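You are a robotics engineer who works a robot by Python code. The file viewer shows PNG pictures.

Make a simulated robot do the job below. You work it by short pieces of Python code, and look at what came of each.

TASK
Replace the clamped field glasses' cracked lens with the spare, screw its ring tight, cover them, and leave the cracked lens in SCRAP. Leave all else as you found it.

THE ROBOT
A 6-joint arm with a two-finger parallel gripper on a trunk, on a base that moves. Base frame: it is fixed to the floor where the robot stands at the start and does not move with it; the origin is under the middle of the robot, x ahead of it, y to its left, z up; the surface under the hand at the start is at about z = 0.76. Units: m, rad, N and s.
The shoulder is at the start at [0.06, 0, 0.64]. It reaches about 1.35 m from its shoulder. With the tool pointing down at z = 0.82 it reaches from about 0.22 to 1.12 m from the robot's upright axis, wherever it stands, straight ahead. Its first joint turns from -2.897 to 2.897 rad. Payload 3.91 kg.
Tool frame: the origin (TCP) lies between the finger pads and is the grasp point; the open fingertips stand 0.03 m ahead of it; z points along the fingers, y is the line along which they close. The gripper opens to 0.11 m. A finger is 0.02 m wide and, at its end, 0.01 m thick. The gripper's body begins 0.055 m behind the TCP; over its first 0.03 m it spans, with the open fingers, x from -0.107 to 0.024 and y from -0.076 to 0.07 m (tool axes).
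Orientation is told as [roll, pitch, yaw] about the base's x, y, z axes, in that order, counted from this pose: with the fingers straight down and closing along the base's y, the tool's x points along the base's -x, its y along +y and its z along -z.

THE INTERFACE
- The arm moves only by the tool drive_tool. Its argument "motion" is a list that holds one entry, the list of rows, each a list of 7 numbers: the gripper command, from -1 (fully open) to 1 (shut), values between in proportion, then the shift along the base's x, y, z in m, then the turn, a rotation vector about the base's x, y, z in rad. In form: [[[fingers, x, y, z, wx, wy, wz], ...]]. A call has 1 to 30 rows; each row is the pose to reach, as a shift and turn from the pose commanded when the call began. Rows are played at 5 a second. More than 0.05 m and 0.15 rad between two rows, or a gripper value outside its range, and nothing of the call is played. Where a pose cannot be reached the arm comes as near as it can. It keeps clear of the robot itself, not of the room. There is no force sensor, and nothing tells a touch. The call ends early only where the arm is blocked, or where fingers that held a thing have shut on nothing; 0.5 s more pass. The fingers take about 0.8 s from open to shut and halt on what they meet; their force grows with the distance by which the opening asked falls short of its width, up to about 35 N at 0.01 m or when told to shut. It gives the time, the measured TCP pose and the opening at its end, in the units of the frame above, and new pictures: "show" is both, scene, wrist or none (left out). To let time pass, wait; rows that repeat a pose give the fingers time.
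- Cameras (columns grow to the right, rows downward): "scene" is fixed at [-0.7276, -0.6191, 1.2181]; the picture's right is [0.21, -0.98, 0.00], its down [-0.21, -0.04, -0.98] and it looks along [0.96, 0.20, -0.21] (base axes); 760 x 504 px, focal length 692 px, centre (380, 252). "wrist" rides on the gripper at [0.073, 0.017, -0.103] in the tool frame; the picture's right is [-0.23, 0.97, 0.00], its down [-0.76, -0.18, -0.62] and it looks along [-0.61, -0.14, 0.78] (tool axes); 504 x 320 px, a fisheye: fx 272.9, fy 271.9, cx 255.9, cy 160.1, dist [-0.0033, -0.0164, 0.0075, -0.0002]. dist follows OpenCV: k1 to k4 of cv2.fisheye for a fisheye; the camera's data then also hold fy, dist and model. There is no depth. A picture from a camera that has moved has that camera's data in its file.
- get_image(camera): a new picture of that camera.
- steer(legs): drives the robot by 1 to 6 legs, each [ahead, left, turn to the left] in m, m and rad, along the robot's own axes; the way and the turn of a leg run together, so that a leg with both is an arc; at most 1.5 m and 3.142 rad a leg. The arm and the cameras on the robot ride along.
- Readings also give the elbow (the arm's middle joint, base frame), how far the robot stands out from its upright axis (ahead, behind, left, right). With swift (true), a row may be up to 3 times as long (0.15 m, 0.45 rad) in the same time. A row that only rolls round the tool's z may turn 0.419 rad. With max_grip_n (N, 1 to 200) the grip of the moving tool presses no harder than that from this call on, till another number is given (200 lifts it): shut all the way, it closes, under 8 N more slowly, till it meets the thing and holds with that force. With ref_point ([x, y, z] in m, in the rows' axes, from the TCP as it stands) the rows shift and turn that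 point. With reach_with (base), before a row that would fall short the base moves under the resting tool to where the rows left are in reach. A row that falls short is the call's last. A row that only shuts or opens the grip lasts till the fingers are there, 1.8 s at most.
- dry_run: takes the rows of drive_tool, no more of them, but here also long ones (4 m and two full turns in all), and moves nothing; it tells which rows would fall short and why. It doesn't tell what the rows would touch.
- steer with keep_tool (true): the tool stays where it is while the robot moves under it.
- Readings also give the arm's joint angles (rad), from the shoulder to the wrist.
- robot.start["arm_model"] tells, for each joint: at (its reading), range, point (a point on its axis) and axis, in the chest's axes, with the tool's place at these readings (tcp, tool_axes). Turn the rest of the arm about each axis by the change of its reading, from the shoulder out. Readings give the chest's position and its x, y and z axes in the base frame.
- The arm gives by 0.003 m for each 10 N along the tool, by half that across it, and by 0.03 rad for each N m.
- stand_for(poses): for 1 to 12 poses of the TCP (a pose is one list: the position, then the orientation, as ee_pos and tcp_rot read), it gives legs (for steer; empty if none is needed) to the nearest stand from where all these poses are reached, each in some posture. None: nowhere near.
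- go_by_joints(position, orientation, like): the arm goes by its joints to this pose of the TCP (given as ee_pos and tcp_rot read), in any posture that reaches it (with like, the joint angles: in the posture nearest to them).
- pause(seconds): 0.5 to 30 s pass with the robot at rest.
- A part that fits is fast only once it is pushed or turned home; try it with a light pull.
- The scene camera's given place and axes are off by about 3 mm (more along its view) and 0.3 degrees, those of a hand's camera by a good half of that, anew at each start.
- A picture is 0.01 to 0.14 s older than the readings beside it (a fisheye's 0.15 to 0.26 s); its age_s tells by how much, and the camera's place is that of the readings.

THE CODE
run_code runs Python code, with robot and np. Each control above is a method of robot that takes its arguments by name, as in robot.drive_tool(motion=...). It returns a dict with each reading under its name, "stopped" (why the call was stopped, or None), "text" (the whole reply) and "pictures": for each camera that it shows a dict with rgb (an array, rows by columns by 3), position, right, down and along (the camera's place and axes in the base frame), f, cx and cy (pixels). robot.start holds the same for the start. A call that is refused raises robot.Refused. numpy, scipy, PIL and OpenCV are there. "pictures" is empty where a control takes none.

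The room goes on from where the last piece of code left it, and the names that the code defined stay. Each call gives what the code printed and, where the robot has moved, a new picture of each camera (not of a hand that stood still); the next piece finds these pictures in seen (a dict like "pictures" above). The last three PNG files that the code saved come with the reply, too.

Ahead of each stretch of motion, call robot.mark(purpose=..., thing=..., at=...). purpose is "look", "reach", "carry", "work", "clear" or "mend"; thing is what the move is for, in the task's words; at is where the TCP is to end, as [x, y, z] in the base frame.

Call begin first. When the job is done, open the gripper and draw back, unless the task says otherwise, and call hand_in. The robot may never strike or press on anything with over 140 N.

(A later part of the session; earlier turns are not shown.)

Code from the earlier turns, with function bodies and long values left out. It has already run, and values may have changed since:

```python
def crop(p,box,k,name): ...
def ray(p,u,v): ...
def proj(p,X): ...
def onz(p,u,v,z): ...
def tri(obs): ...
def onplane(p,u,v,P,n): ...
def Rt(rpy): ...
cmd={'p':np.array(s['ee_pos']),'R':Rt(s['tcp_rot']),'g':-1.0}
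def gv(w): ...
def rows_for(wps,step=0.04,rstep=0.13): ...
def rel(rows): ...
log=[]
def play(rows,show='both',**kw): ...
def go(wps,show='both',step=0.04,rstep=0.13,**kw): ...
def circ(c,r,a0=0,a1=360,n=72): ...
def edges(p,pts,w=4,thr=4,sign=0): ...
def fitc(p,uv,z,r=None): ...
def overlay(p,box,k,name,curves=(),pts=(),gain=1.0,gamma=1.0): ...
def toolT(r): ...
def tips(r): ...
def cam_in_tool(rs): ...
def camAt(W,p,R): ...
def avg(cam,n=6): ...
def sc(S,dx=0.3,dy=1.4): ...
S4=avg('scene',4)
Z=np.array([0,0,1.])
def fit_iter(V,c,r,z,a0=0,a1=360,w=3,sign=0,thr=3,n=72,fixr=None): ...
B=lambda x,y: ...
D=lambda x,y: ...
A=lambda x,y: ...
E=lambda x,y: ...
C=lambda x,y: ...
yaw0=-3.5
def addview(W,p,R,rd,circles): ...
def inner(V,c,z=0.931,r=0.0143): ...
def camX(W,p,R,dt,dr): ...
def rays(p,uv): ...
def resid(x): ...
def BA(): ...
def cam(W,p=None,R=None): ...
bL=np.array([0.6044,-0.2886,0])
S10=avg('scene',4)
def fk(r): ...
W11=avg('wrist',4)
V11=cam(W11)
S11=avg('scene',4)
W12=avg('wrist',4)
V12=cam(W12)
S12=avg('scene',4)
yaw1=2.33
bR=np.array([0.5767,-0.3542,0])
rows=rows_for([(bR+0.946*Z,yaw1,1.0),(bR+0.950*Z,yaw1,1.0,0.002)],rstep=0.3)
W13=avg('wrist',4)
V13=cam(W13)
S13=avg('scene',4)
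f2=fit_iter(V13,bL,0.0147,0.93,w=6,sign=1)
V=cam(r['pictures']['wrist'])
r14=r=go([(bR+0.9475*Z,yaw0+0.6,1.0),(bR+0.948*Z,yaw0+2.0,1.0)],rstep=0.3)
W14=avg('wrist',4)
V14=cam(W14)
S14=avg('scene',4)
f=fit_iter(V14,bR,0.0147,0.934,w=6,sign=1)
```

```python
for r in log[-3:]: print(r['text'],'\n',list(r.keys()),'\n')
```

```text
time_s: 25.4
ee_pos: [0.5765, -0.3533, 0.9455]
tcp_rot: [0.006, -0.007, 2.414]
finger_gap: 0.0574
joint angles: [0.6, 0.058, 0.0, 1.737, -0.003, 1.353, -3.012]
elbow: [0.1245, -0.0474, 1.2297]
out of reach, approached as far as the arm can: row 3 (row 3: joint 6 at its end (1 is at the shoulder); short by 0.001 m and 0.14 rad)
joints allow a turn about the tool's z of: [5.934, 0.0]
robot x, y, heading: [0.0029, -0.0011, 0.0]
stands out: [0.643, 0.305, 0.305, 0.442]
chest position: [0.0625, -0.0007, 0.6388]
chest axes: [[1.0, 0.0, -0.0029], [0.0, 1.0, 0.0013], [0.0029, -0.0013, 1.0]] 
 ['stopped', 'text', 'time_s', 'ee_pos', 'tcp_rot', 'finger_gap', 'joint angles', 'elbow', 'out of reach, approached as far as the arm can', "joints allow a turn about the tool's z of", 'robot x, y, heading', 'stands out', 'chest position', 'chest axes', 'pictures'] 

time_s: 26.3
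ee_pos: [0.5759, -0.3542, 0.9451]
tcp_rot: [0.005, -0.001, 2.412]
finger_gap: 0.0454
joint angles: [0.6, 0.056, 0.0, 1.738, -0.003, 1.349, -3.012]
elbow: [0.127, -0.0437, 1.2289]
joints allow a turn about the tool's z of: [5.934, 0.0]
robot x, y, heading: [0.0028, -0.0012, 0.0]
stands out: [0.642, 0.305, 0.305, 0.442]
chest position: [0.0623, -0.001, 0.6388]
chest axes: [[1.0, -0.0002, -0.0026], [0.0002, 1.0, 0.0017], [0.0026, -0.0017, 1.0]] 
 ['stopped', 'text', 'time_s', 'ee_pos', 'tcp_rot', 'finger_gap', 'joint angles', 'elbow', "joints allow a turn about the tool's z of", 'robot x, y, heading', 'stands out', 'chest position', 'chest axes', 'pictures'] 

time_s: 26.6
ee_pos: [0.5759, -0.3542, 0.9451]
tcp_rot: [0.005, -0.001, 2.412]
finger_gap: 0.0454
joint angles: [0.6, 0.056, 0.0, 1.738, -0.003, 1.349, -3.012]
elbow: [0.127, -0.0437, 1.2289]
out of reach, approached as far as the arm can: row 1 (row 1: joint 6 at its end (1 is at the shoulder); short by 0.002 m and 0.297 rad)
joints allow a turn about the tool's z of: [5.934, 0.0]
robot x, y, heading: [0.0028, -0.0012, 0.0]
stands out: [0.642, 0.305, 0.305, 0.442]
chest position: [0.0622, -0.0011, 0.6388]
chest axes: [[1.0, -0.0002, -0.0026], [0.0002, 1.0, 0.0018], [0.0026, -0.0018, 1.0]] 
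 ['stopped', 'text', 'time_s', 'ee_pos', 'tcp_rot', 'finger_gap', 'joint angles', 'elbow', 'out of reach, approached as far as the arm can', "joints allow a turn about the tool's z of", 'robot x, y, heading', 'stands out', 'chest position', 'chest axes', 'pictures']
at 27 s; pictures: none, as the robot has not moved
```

```python
cmd.update(p=np.array([0.5777,-0.3545,0.9448]),R=Rt([0,0,2.408]),yaw=2.408)
def rows_for(wps,step=0.04,rstep=0.13):
    p,y,g=cmd['p'],cmd['yaw'],cmd['g']; out=[]
    for w in wps:
        p2=np.array(w[0],float); y2=w[1]; g2=g if w[2] is None else w[2]
        st=w[3] if len(w)>3 else step
        n=int(max(1,np.ceil(np.linalg.norm(p2-p)/st-1e-6),np.ceil(abs(y2-y)/rstep-1e-6)))
        for i in range(1,n+1):
            t=i/n; out.append((p+(p2-p)*t,y+(y2-y)*t,g+(g2-g)*t))
        p,y,g=p2,y2,g2
    return out
def rel(rows):
    return [[float(g)]+list(map(float,p-cmd['p']))+list(map(float,(Rt([0,0,y])*cmd['R'].inv()).as_rotvec())) for p,y,g in rows]
def play(rows,show='both',**kw):
    r=None
    for i in range(0,len(rows),30):
        ch=rows[i:i+30]; last=i+30>=len(rows)
        a=dict(motion=[rel(ch)],**kw)
        t=robot.dry_run(motion=a['motion'])['text']
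        if 'every row is in reach' not in t: raise RuntimeError(t)
        if last and show!='none': a['show']=show
        r=robot.drive_tool(**a)
        cmd['p'],cmd['yaw'],cmd['g']=ch[-1]; cmd['R']=Rt([0,0,cmd['yaw']])
        log.append(r)
        print('t',r['time_s'],'pos',r['ee_pos'],'rot',r['tcp_rot'],'gap',r['finger_gap'],'| cmd',cmd['p'],round(cmd['yaw'],3),'d',np.array(r['ee_pos'])-cmd['p'],'q',r['joint angles'])
        if r['stopped'] or 'out of reach' in r['text']:
            print(r['text']); raise RuntimeError('stopped')
    return r
robot.mark(purpose='work',thing='ring of the cracked lens',at=list(bR+0.945*Z))
r15=r=go([(cmd['p'],cmd['yaw'],gv(0.058)),(bR+0.945*Z,cmd['yaw']-0.14,gv(0.058)),(bR+0.945*Z,yaw0,gv(0.058))],rstep=0.39)
W15=avg('wrist',3);V=cam(W15);print(fit_iter(V,bR,0.0147,0.9308,w=6,sign=1)[:3],fit_iter(V,bL,0.0147,0.93,w=6,sign=1)[:3])
print(fk(r)[0],fk(r)[1].as_euler('xyz'))
```

```text
Traceback (most recent call last):
  File "code24", line 31, in <module>
    r15=r=go([(cmd['p'],cmd['yaw'],gv(0.058)),(bR+0.945*Z,cmd['yaw']-0.14,gv(0.058)),(bR+0.945*Z,yaw0,gv(0.058))],rstep=0.39)
          ~~^^^^^^^^^^^^^^^^^^^^^^^^^^^^^^^^^^^^^^^^^^^^^^^^^^^^^^^^^^^^^^^^^^^^^^^^^^^^^^^^^^^^^^^^^^^^^^^^^^^^^^^^^^^^^^^^^
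  File "code4", line 17, in go
    def go(wps,show='both',step=0.04,rstep=0.13,**kw): return play(rows_for(wps,step,rstep),show,**kw)
                                                              ~~~~^^^^^^^^^^^^^^^^^^^^^^^^^^^^^^^^^^^^
  File "code24", line 21, in play
    if 'every row is in reach' not in t: raise RuntimeError(t)
                                         ^^^^^^^^^^^^^^^^^^^^^
RuntimeError: would fall short: row 10, 11, 12, 13, 14, 15, 16, 17 (row 10: joint 6 at its end (1 is at the shoulder); short by 0.002 m and 3.054 rad; another posture of the arm reaches the last pose; with reach_with the robot looks for a place from which the rows are in reach)
at 27 s; pictures: scene, wrist
```

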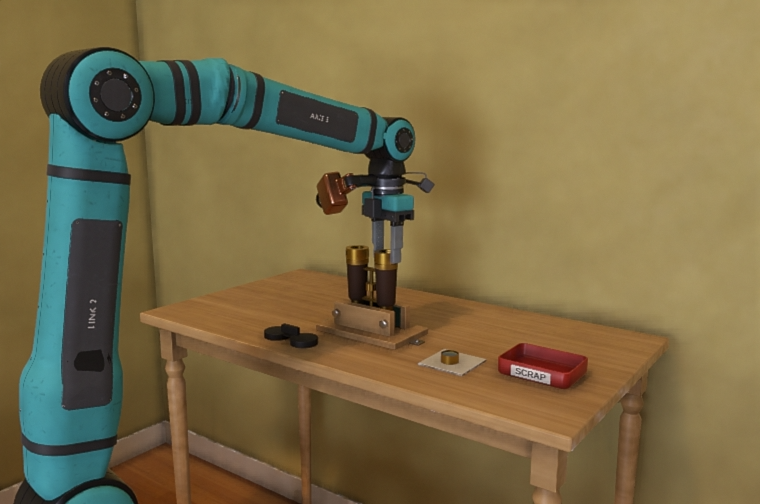

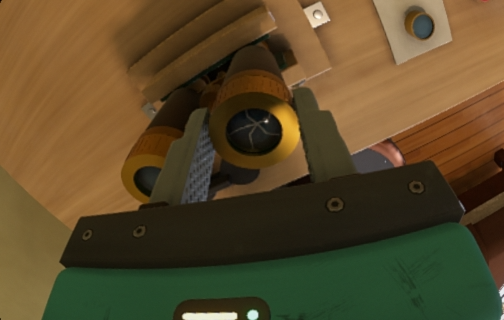

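```python
def rel(rows):
    return [[float(g)]+list(map(float,p-cmd['p']))+[0.,0.,float(y-cmd['yaw'])] for p,y,g in rows]
r15=r=go([(cmd['p'],cmd['yaw'],gv(0.058)),(bR+0.945*Z,cmd['yaw']-0.14,gv(0.058)),(bR+0.945*Z,yaw0,gv(0.058))],rstep=0.39)
W15=avg('wrist',3);V=cam(W15);print(fit_iter(V,bR,0.0147,0.9308,w=6,sign=1)[:3],fit_iter(V,bL,0.0147,0.93,w=6,sign=1)[:3])
print(fk(r)[0],fk(r)[1].as_euler('xyz'))
```

```text
t 30.8 pos [0.5748, -0.3517, 0.9459] rot [0.015, -0.003, 2.791] gap 0.0574 | cmd [ 0.5767 -0.3542  0.945 ] -3.5 d [-0.0019  0.0025  0.0009] q [0.595, 0.051, 0.0, 1.744, -0.014, 1.344, 2.902]
(array([ 0.5739, -0.355 ,  0.9308]), np.float64(0.014785164887983806), np.float64(6.671952338015846e-05)) (array([ 0.6048, -0.2881,  0.93  ]), np.float64(0.015015129983808105), np.float64(8.472590502593257e-05))
[ 0.5723 -0.35    0.947 ] [ 0.0137 -0.0008  2.7893]
at 31 s; pictures: scene, wrist
```

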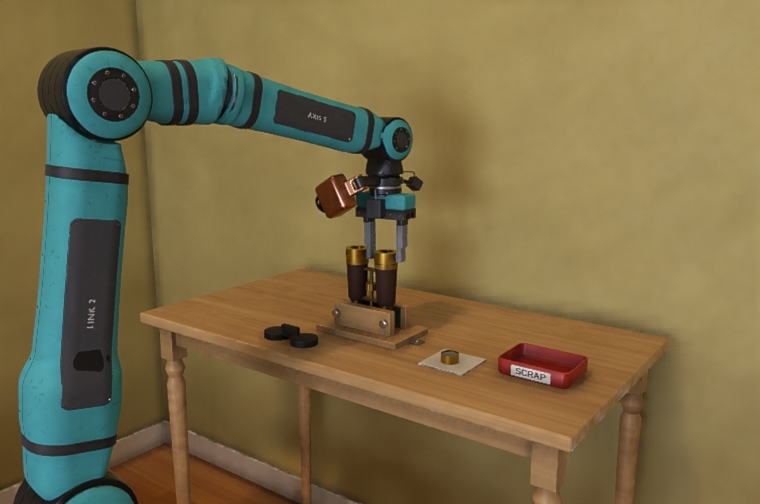

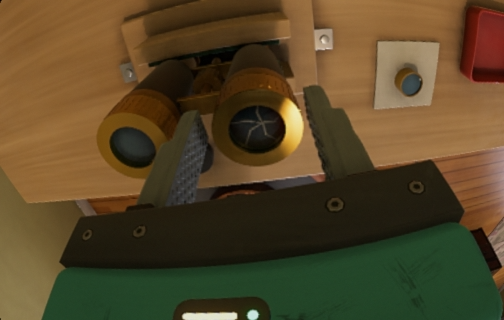

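```python
def trim(dp,tilt=(0,0),dyaw=0,g=None,show='wrist'):
    rv=Rt([0,0,cmd['yaw']]).apply([tilt[0],tilt[1],0])+[0,0,dyaw]
    if g is not None: cmd['g']=g
    r=robot.drive_tool(motion=[[[cmd['g']]+list(map(float,dp))+list(map(float,rv))]],show=show);log.append(r)
    print('t',r['time_s'],r['ee_pos'],r['tcp_rot'],r['finger_gap'],'d',np.array(r['ee_pos'])-cmd['p'],r['joint angles'],r['stopped']);return r
r=trim([-0.0016,-0.001,0],(-0.012,0),-0.006,gv(0.052))
V=cam(r['pictures']['wrist']);print(fit_iter(V,bR,0.0147,0.9308,w=6,sign=1)[:3])
r=go([(bR+0.945*Z,yaw0,1.0)],show='wrist')
V=cam(r['pictures']['wrist']);print(fit_iter(V,bR,0.0147,0.9308,w=6,sign=1)[:3])
```

```text
t 31.5 [0.5743, -0.3535, 0.9467] [0.0, -0.004, 2.79] 0.0512 d [-0.0024  0.0007  0.0017] [0.602, 0.051, 0.0, 1.742, 0.0, 1.347, 2.892] None
(array([ 0.5757, -0.3541,  0.9308]), np.float64(0.014760355990400665), np.float64(5.9783325321342666e-05))
t 32.5 pos [0.5741, -0.354, 0.9466] rot [0.0, -0.004, 2.79] gap 0.0456 | cmd [ 0.5767 -0.3542  0.945 ] -3.5 d [-0.0026  0.0002  0.0016] q [0.602, 0.051, 0.0, 1.742, 0.0, 1.347, 2.892]
(array([ 0.5758, -0.3537,  0.9308]), np.float64(0.01476665025451463), np.float64(5.202771139974603e-05))
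at 33 s; pictures: scene, wrist
```

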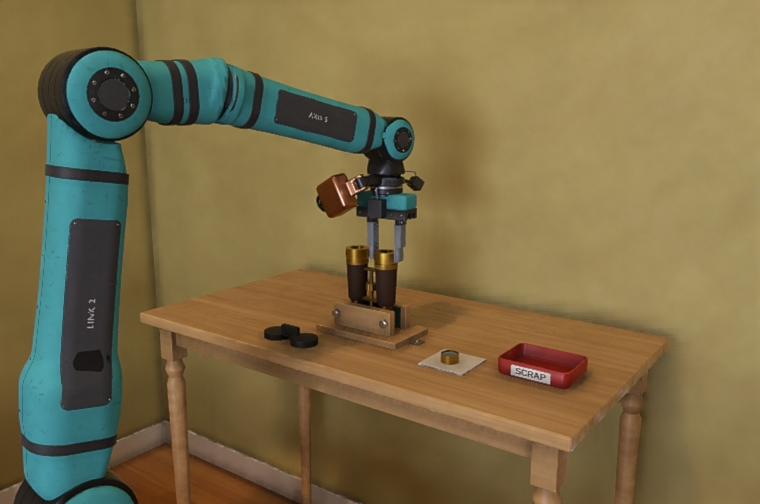

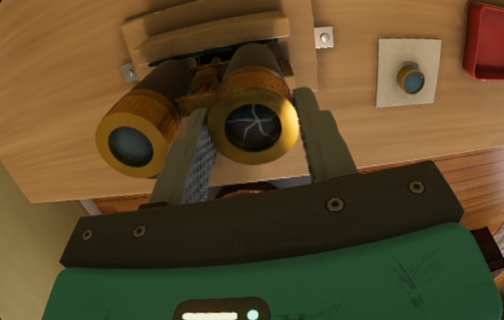

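```python
Wg=r['pictures']['wrist'];rg=r
robot.mark(purpose='work',thing='ring of the cracked lens',at=list(bR+0.949*Z))
r16=r=go([(bR+0.9475*Z,yaw0+0.6,1.0),(bR+0.949*Z,yaw0+np.pi,1.0)],rstep=0.32)
W16=avg('wrist',4);V16=cam(W16);S16=avg('scene',4)
f=fit_iter(V16,bR,0.0147,0.9348,w=6,sign=1);print(f[:3])
f=fit_iter(V16,bL,0.0147,0.93,w=6,sign=1);print(f[:3])
overlay(V16,(100,0,420,220),4,'c.png',gamma=0.7)
overlay(sc(S16),(335,215,420,285),14,'b.png',gamma=0.7)
```

```text
t 35.2 pos [0.5727, -0.3537, 0.9464] rot [0.0, 0.004, -0.352] gap 0.0456 | cmd [ 0.5767 -0.3542  0.949 ] -0.358 d [-0.004   0.0005 -0.0026] q [0.602, 0.051, 0.0, 1.742, 0.0, 1.349, -0.25]
(array([ 0.5775, -0.3547,  0.9348]), np.float64(0.014763415196853837), np.float64(5.0905290611819726e-05))
(array([ 0.6098, -0.2876,  0.93  ]), np.float64(0.015175850576960097), np.float64(4.529234069954209e-05))
at 35 s; pictures: scene, wrist, c.png, b.png
```

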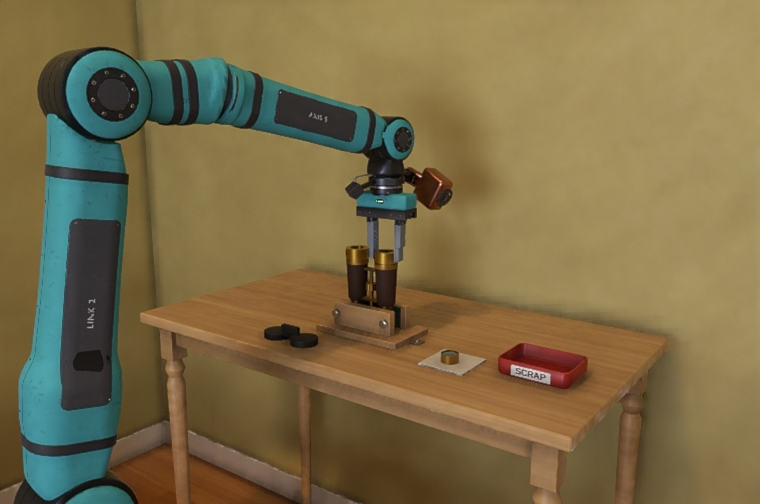

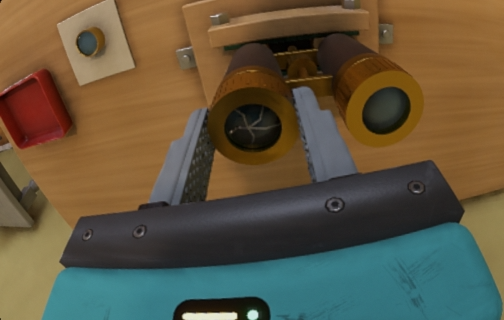

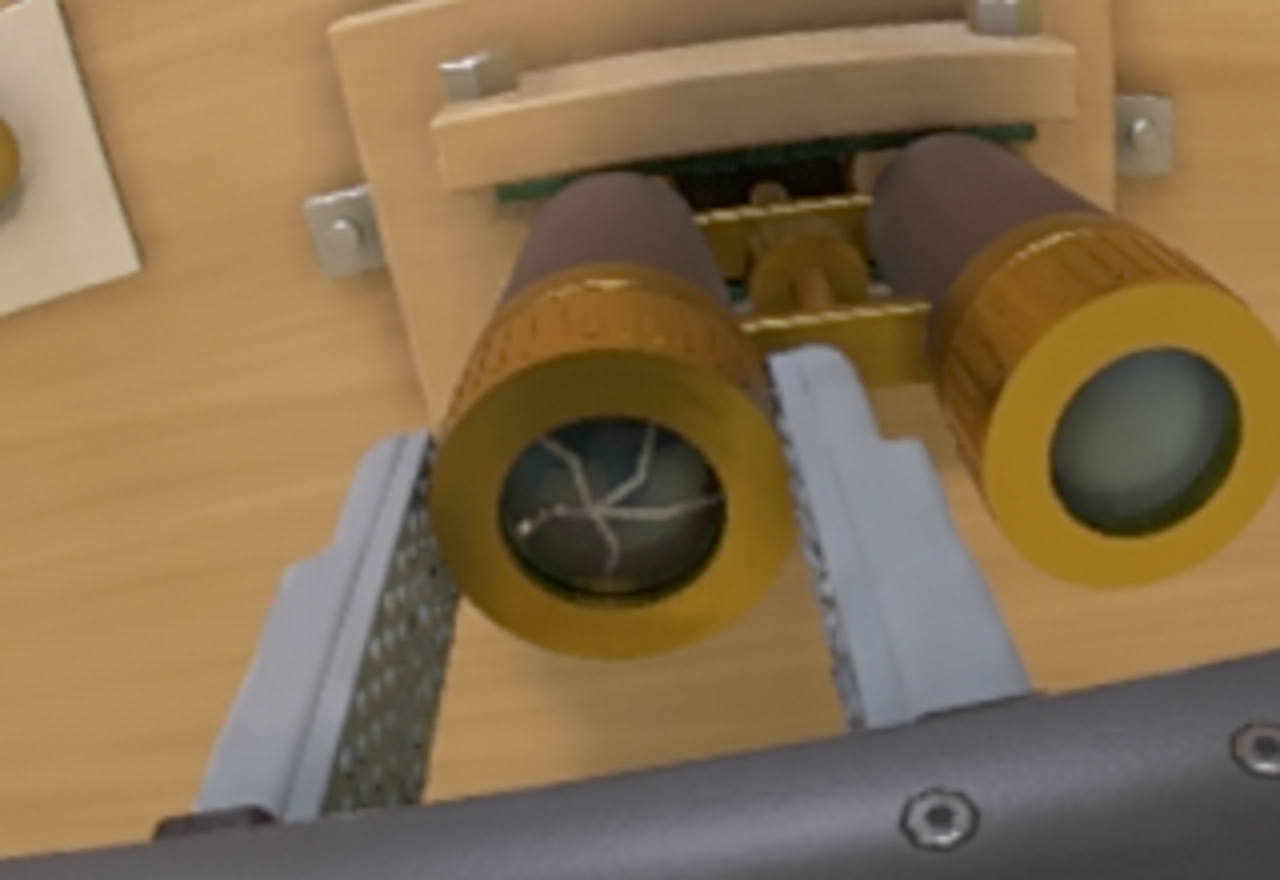

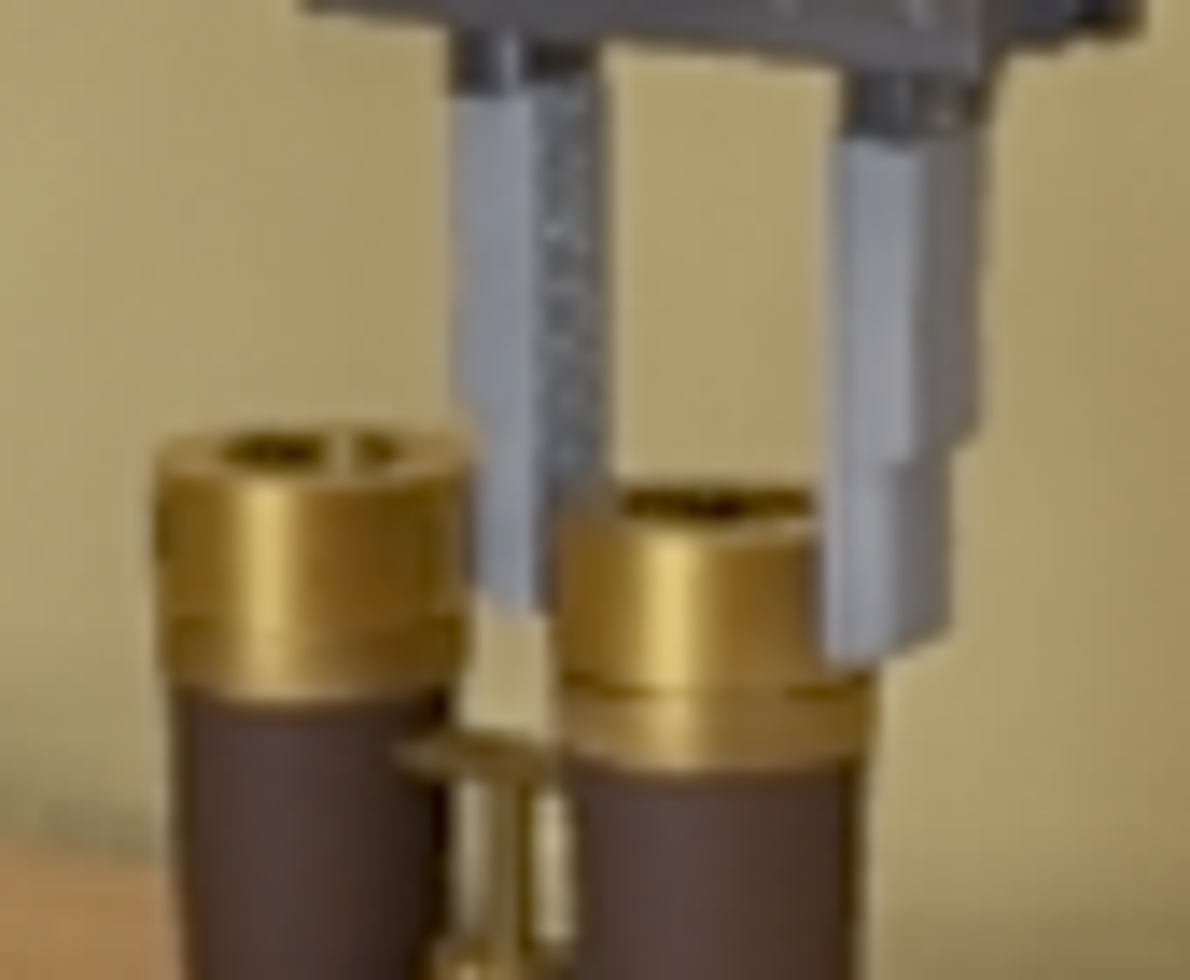

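```python
r17=r=go([(bR+0.9495*Z,yaw1,1.0)],rstep=0.32)
W17=avg('wrist',4);V17=cam(W17);S17=avg('scene',4)
f=fit_iter(V17,bR,0.0147,0.9353,w=6,sign=1);print(f[:3])
overlay(V17,(100,0,420,220),4,'c.png',gamma=0.7)
overlay(sc(S17),(335,215,420,285),14,'b.png',gamma=0.7)
```

```text
t 37.4 pos [0.573, -0.3539, 0.9468] rot [0.001, 0.003, 2.337] gap 0.0456 | cmd [ 0.5767 -0.3542  0.9495] 2.33 d [-0.0037  0.0003 -0.0027] q [0.602, 0.047, 0.0, 1.744, 0.0, 1.346, -2.939]
(array([ 0.5762, -0.3534,  0.9353]), np.float64(0.01476365316165708), np.float64(5.365134044057855e-05))
at 37 s; pictures: scene, wrist, c.png, b.png
```

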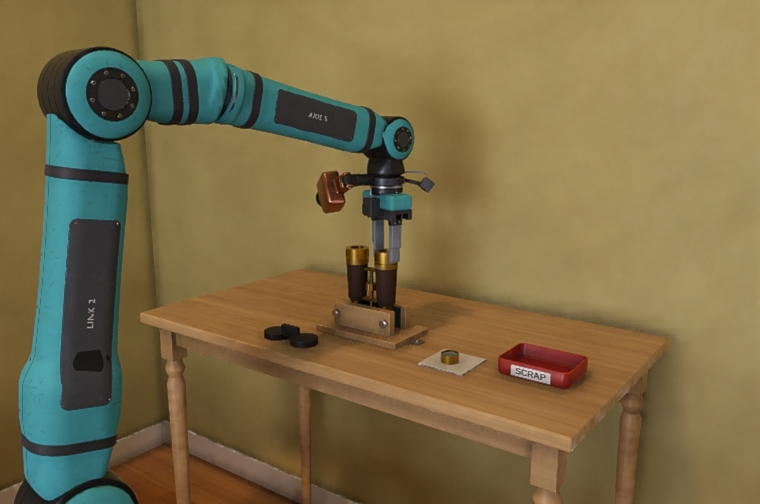

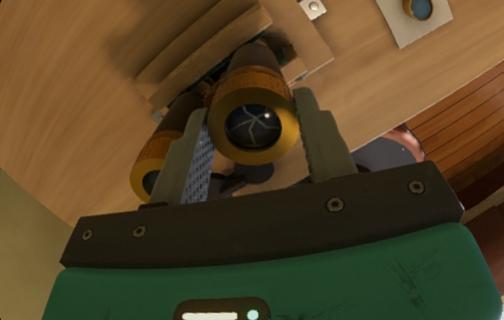

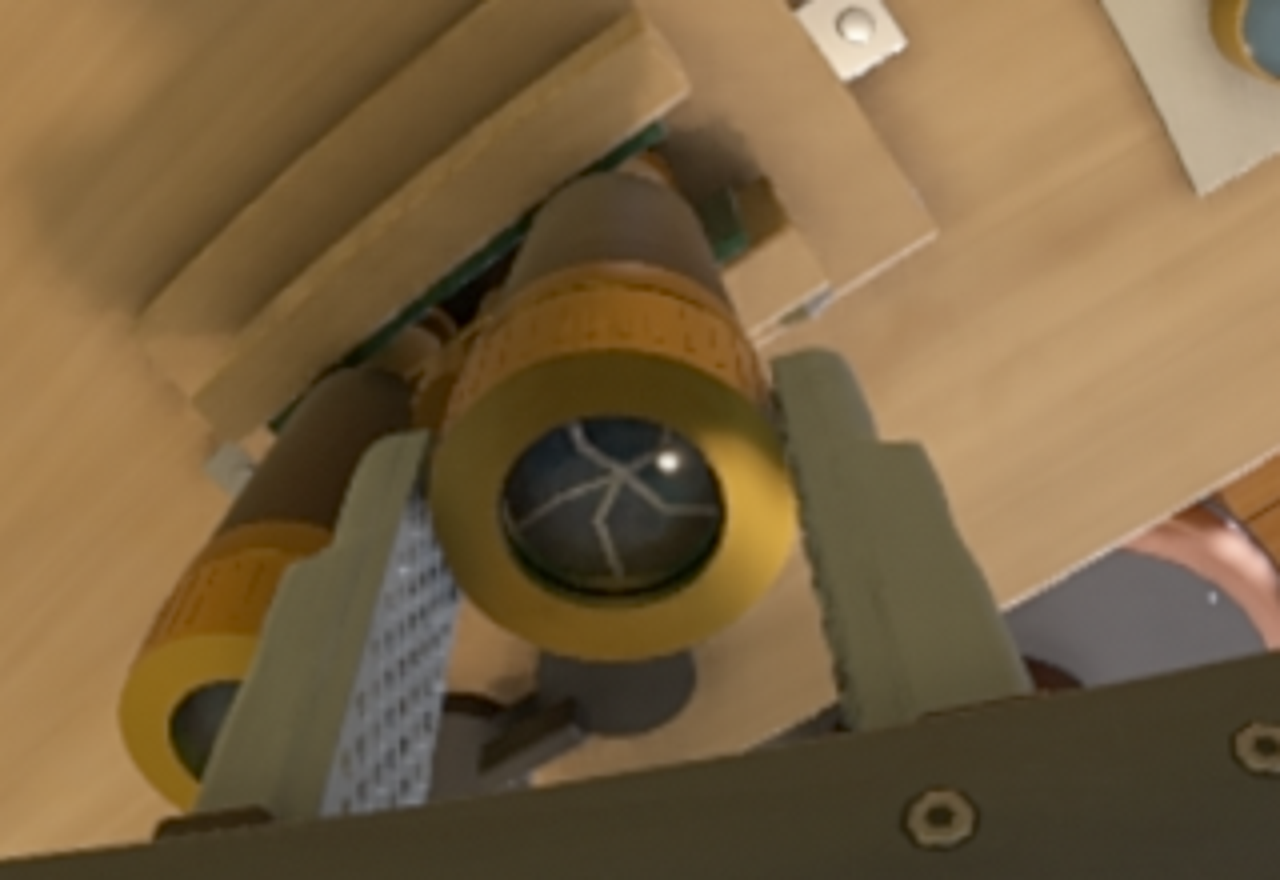

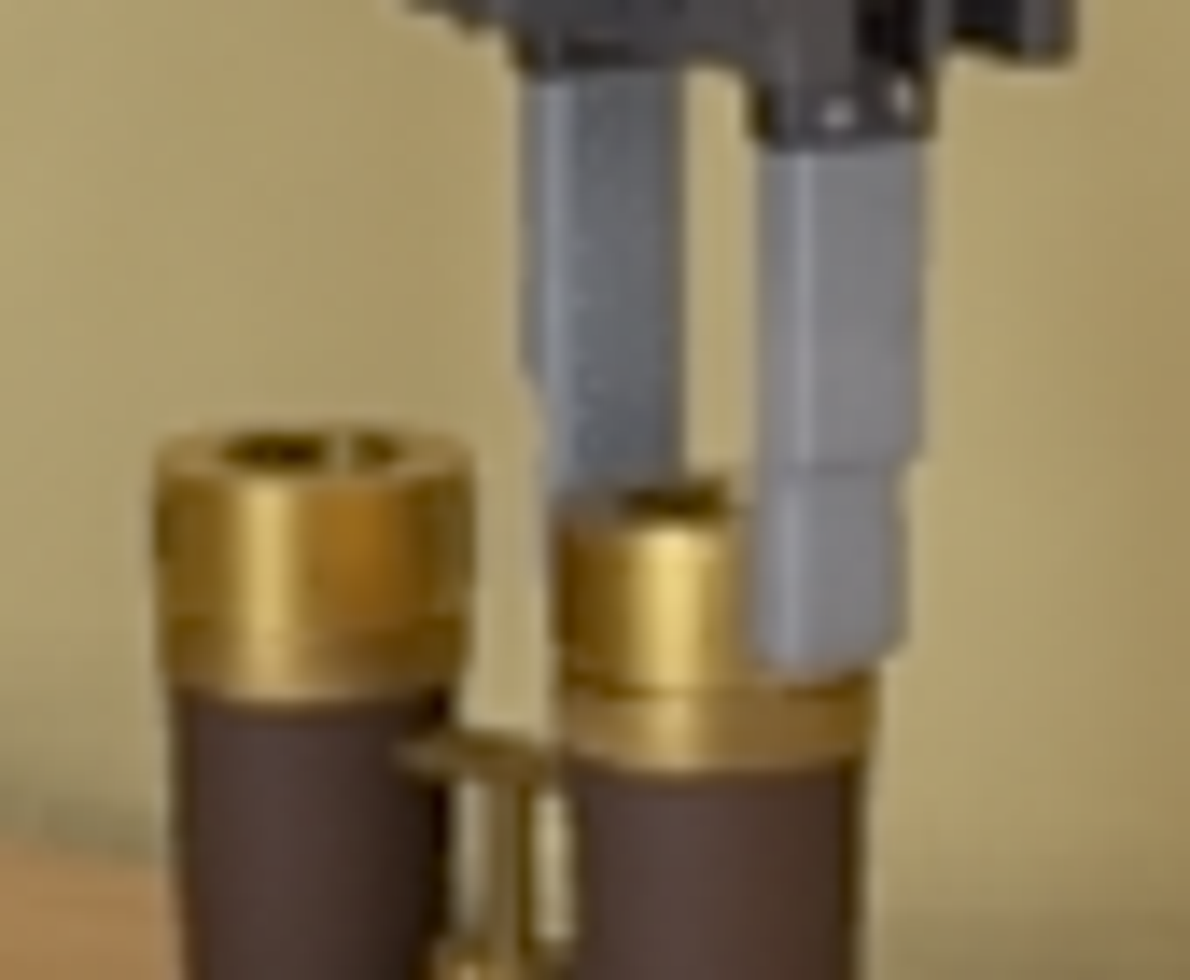

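```python
def prof(S,c0=382,c1=384,r0=246,r1=272): return S['rgb'][r0:r1,c0:c1].astype(float).mean(1).mean(1)
def ringtop(S):
    p=prof(S); i=np.argmin(p[:9]); lo=p[i]; hi=p[10:14].mean(); m=(lo+hi)/2
    j=i+np.argmax(p[i:]>m); return 246+j-1+(m-p[j-1])/(p[j]-p[j-1])
for n,S in [(0,S4),(0,S10),(0,S11),(.5,S12),(.93,S13),(.93,S14),(1.43,S16),(1.86,S17)]: print(n,round(ringtop(S),2),prof(S).round().astype(int))
```

```text
0 252.99 [116 118 119 102  57  24  28  97 171 178 170 171 169 164 161 158 157 156
 154 142 140 131 125 115  57  40]
0 252.95 [117 118 120 104  60  26  30 100 169 176 168 169 167 163 159 156 155 154
 152 141 137 129 123 113  55  38]
0 252.9 [117 117 119 101  57  26  32  93 145 151 148 147 147 146 145 144 144 142
 137 135 133 125 118 110  54  38]
0.5 252.74 [115 117 120  92  38  10  28  96 156 147 149 148 147 146 145 144 144 143
 131 135 133 125 119 110  54  38]
0.93 252.61 [ 57  55  57  50  17   9  34  99 157 152 140 139 138 137 137 138 137 139
 118 133 133 123 118 109  54  38]
0.93 252.63 [ 63  58  62  53  18   7  37 102 160 158 149 148 148 149 150 149 149 146
 127 138 136 126 119 111  55  38]
1.43 252.43 [116 118 113  74  23  24  62 124 159 158 155 155 155 155 155 154 153 150
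 120 138 136 126 119 110  54  38]
1.86 252.15 [ 59  59  55  44  23  21  79 173 178 167 168 167 163 159 157 153 153 149
 115 137 138 126 121 112  55  37]
at 37 s; pictures: none, as the robot has not moved
```

```python
bR=np.array([0.5762,-0.3541,0])
robot.mark(purpose='work',thing='ring of the cracked lens',at=list(bR+0.950*Z))
r=go([(bR+0.9458*Z,yaw1,1.0),(bR+0.9458*Z,yaw1,gv(0.058)),(bR+0.9458*Z,yaw0,gv(0.058)),(bR+0.9458*Z,yaw0,1.0)],rstep=0.39,show='wrist')
V=cam(r['pictures']['wrist']);print(fit_iter(V,bR,0.0147,0.9316,w=6,sign=1)[:3])
r18=r=go([(bR+0.949*Z,yaw0+0.6,1.0),(bR+0.9505*Z,yaw0+np.pi,1.0)],rstep=0.32)
W18=avg('wrist',4);V18=cam(W18);S18=avg('scene',4)
f=fit_iter(V18,bR,0.0147,0.9363,w=6,sign=1);print(f[:3])
f=fit_iter(V18,bL,0.0147,0.93,w=6,sign=1);print(f[:3],ringtop(S18))
overlay(V18,(100,0,420,220),4,'c.png',gamma=0.7)
overlay(sc(S18),(335,215,420,285),14,'b.png',gamma=0.7)
```

```text
t 42.4 pos [0.5721, -0.3524, 0.9461] rot [-0.004, -0.008, 2.78] gap 0.0463 | cmd [ 0.5762 -0.3541  0.9458] -3.5 d [-0.0041  0.0017  0.0003] q [0.604, 0.051, 0.0, 1.742, 0.003, 1.353, 2.897]
(array([ 0.5771, -0.3541,  0.9316]), np.float64(0.01475849371470462), np.float64(5.063051978216812e-05))
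t 45.0 pos [0.5753, -0.3529, 0.947] rot [0.0, -0.006, -0.361] gap 0.0463 | cmd [ 0.5762 -0.3541  0.9505] -0.358 d [-0.0009  0.0012 -0.0035] q [0.602, 0.047, 0.0, 1.742, 0.0, 1.342, -0.241]
(array([ 0.5754, -0.3541,  0.9363]), np.float64(0.014760457919877262), np.float64(5.5292027178363914e-05))
(array([ 0.6071, -0.2862,  0.93  ]), np.float64(0.015286935052575923), np.float64(5.01534184749082e-05)) 251.9050393959291
at 45 s; pictures: scene, wrist, c.png, b.png
```

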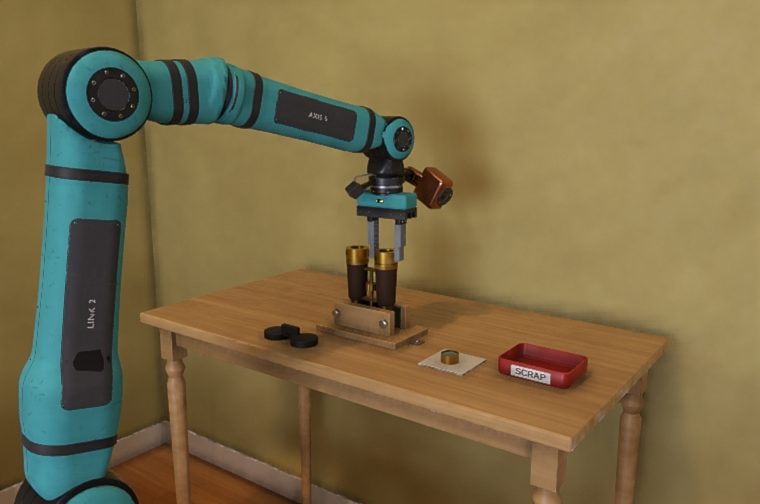

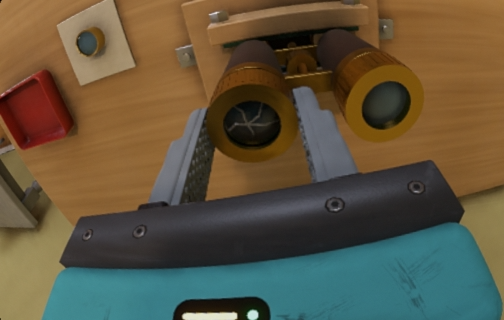

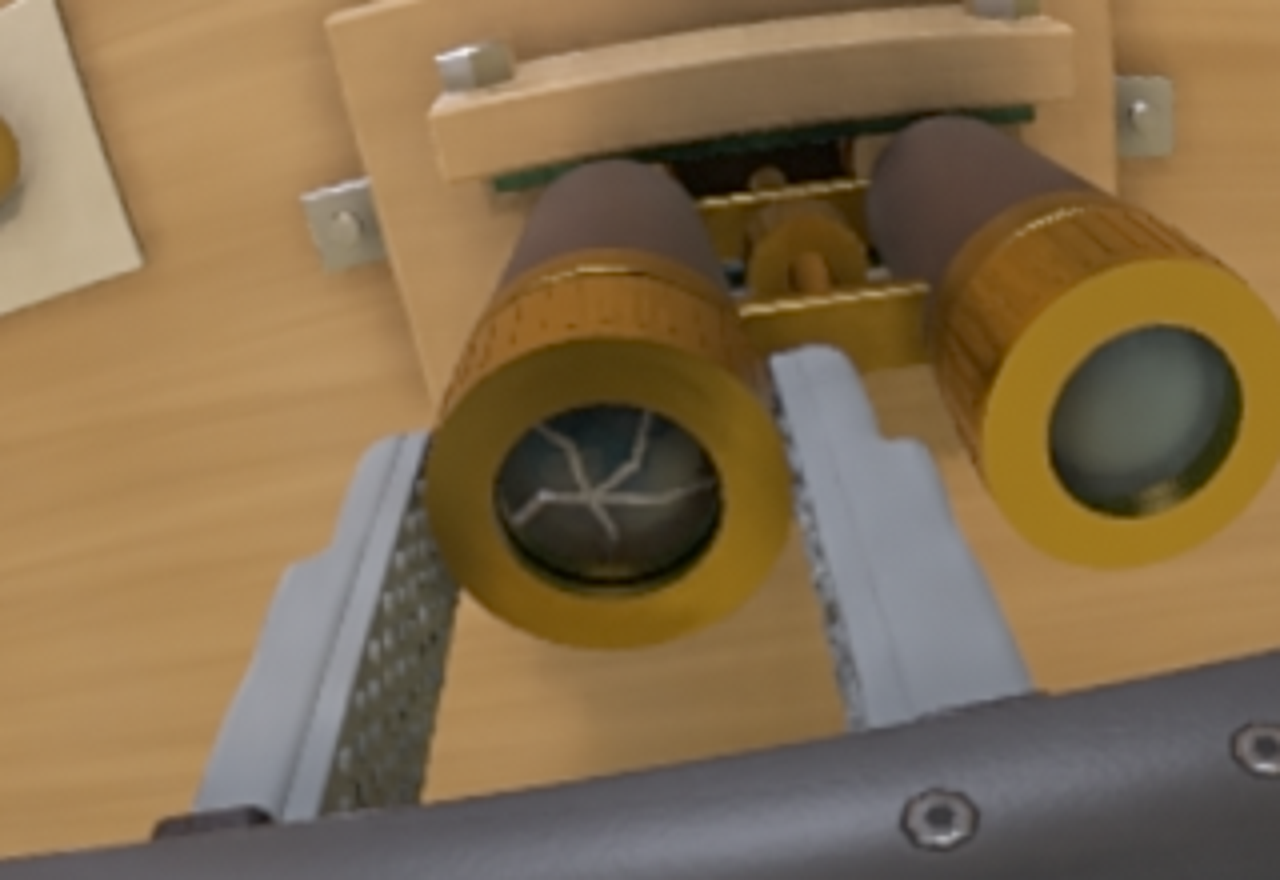

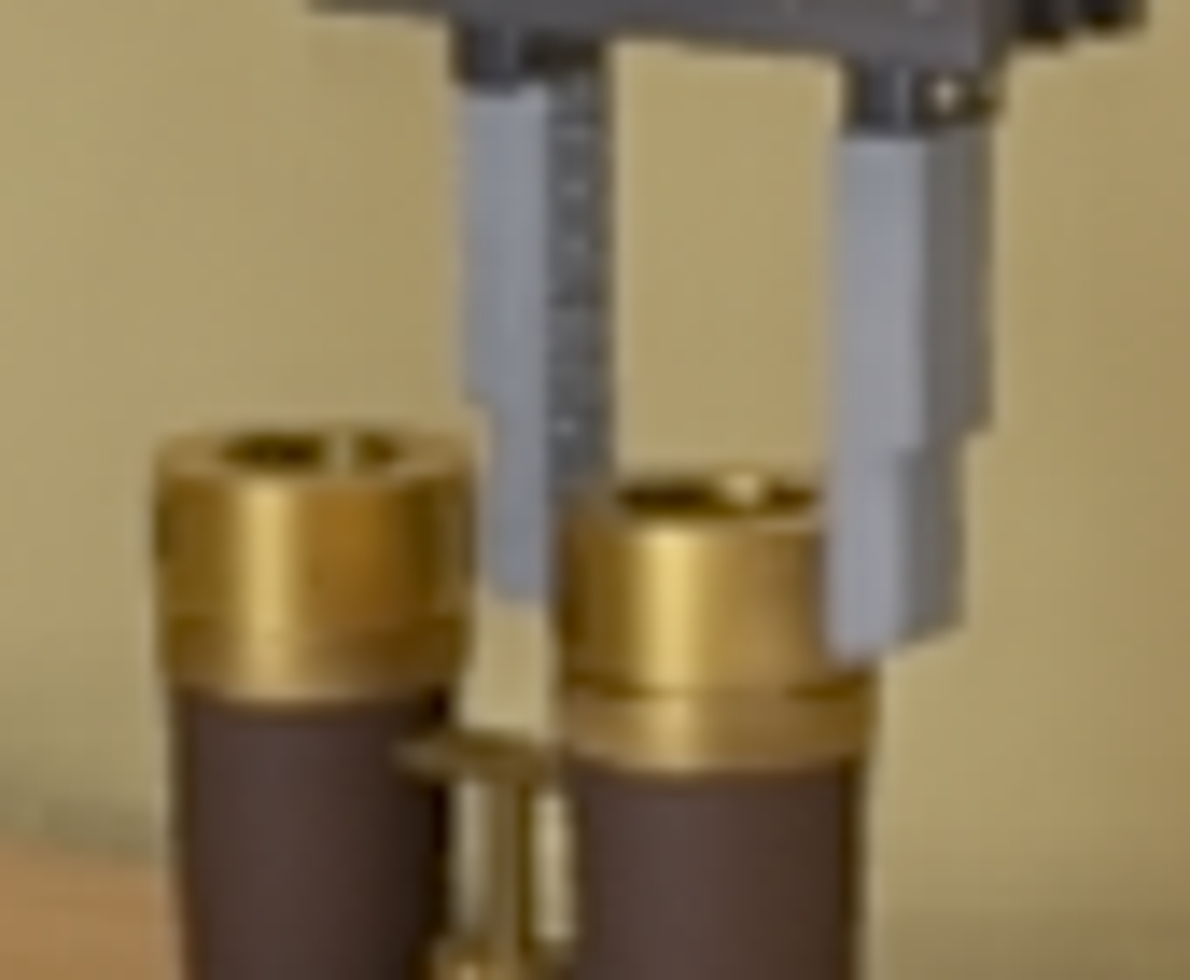

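```python
r19=r=go([(bR+0.951*Z,yaw1,1.0)],rstep=0.32)
W19=avg('wrist',4);V19=cam(W19);S19=avg('scene',4)
f=fit_iter(V19,bR,0.0147,0.9368,w=6,sign=1);print(f[:3],ringtop(S19))
overlay(V19,(100,0,420,220),4,'c.png',gamma=0.7)
overlay(sc(S19),(335,215,420,285),14,'b.png',gamma=0.7)
```

```text
t 47.2 pos [0.5722, -0.3527, 0.9489] rot [-0.003, -0.004, 2.331] gap 0.0463 | cmd [ 0.5762 -0.3541  0.951 ] 2.33 d [-0.004   0.0014 -0.0021] q [0.604, 0.047, 0.0, 1.742, 0.005, 1.351, -2.934]
(array([ 0.5768, -0.3545,  0.9368]), np.float64(0.014736935796643804), np.float64(5.4227028634960296e-05)) 251.82953241537578
at 47 s; pictures: scene, wrist, c.png, b.png
```

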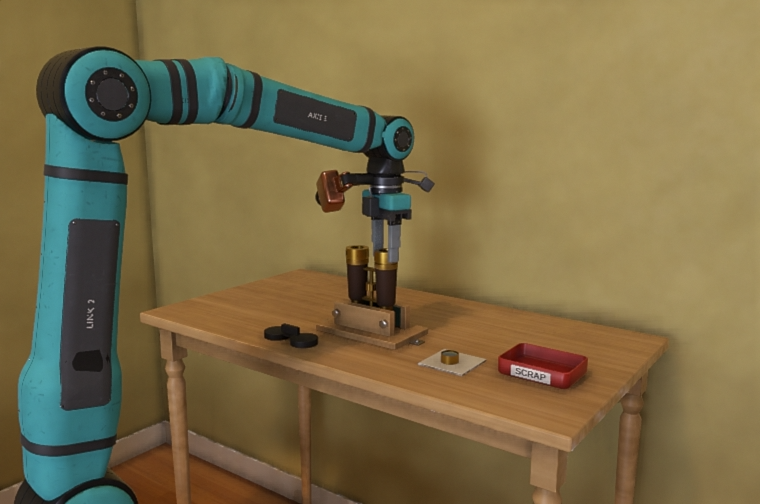

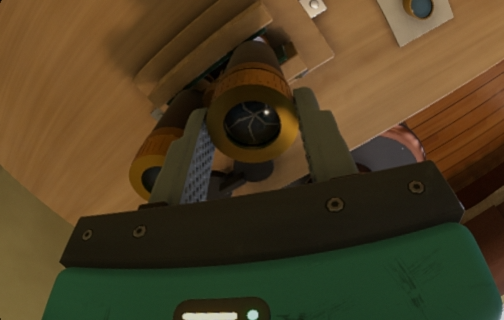

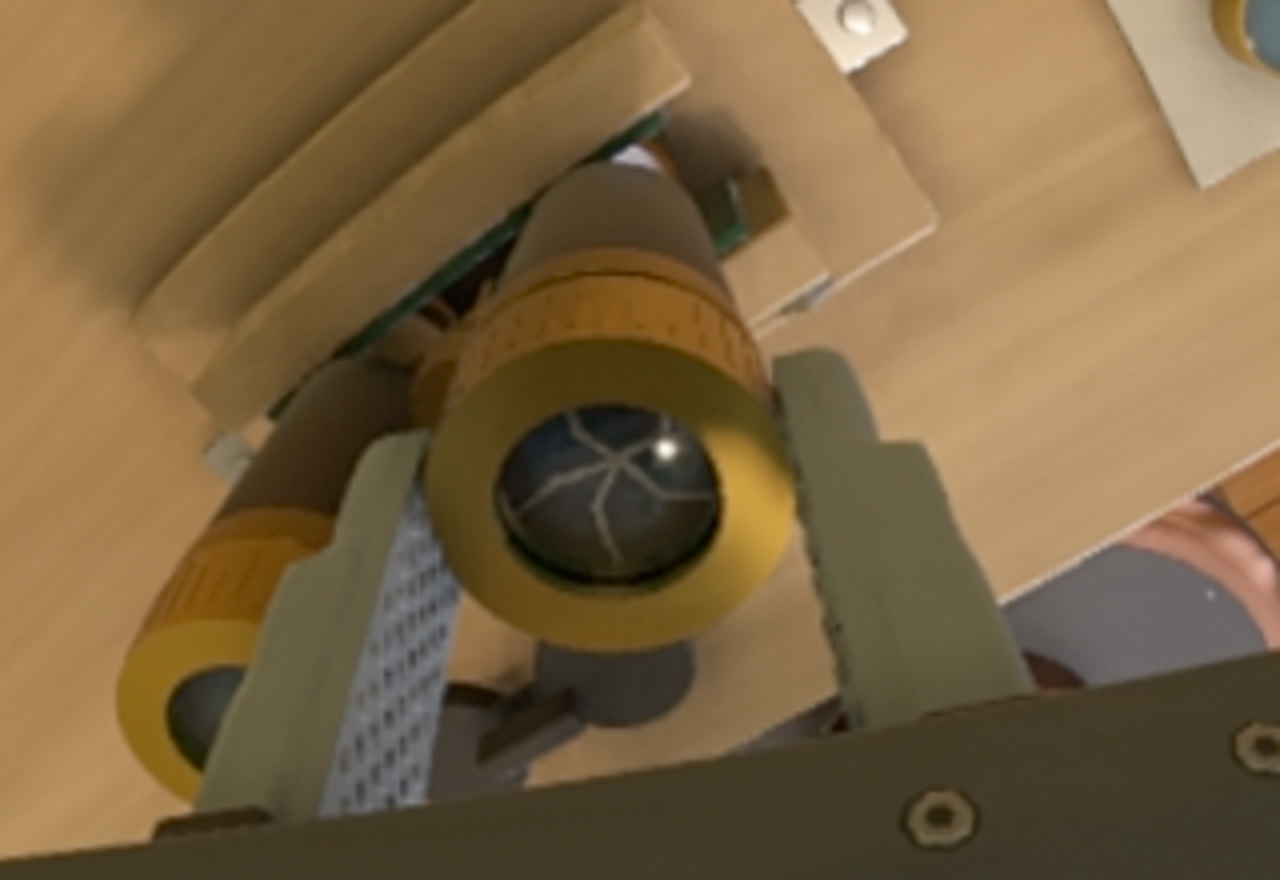

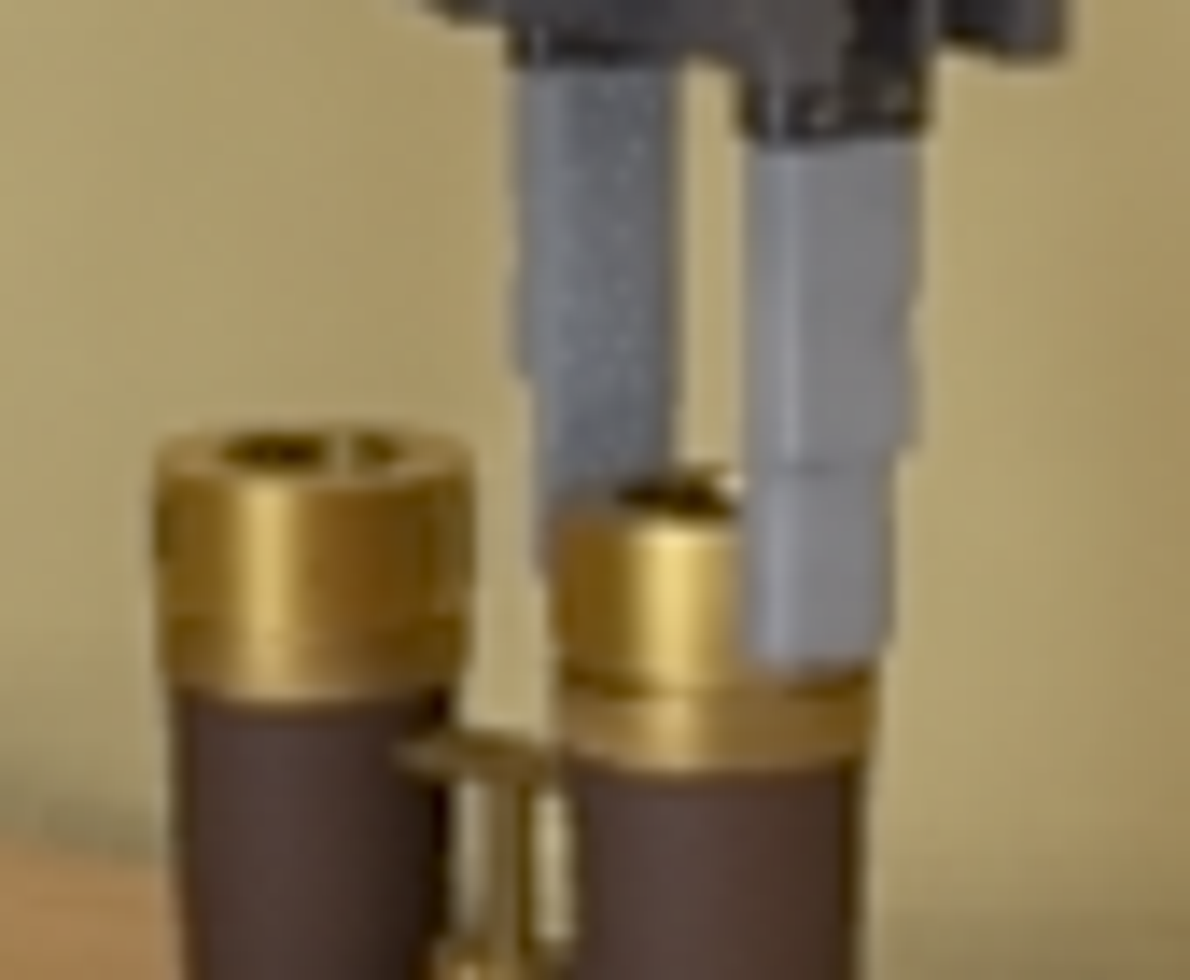

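```python
bR=np.array([0.5765,-0.3542,0])
robot.mark(purpose='work',thing='ring of the cracked lens',at=list(bR+0.9515*Z))
r=go([(bR+0.9466*Z,yaw1,1.0),(bR+0.9466*Z,yaw1,gv(0.058)),(bR+0.9466*Z,yaw0,gv(0.058)),(bR+0.9466*Z,yaw0,1.0)],rstep=0.39,show='wrist')
V=cam(r['pictures']['wrist']);print(fit_iter(V,bR,0.0147,0.9324,w=6,sign=1)[:3])
r20=r=go([(bR+0.950*Z,yaw0+0.6,1.0),(bR+0.9515*Z,yaw0+np.pi,1.0)],rstep=0.32)
W20=avg('wrist',4);V20=cam(W20);S20=avg('scene',4)
f=fit_iter(V20,bR,0.0147,0.9373,w=6,sign=1);print(f[:3])
f=fit_iter(V20,bL,0.0147,0.93,w=6,sign=1);print(f[:3],ringtop(S20))
overlay(V20,(100,0,420,220),4,'c.png',gamma=0.7)
overlay(sc(S20),(335,215,420,285),14,'b.png',gamma=0.7)
```

```text
t 52.1 pos [0.5729, -0.3523, 0.9485] rot [-0.002, -0.001, 2.784] gap 0.0464 | cmd [ 0.5765 -0.3542  0.9466] -3.5 d [-0.0036  0.0019  0.0019] q [0.602, 0.049, 0.0, 1.74, 0.0, 1.351, 2.894]
(array([ 0.5769, -0.3542,  0.9324]), np.float64(0.014707306816850362), np.float64(5.580835377771813e-05))
t 54.7 pos [0.5717, -0.3525, 0.9531] rot [0.0, -0.004, -0.357] gap 0.0463 | cmd [ 0.5765 -0.3542  0.9515] -0.358 d [-0.0048  0.0017  0.0016] q [0.604, 0.047, 0.0, 1.735, 0.0, 1.354, -0.246]
(array([ 0.576 , -0.3541,  0.9373]), np.float64(0.014688441574113146), np.float64(7.663148238434836e-05))
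(array([ 0.6065, -0.2885,  0.93  ]), np.float64(0.014769393591598866), np.float64(5.824349532922244e-05)) 249.6506616595136
at 55 s; pictures: scene, wrist, c.png, b.png
```

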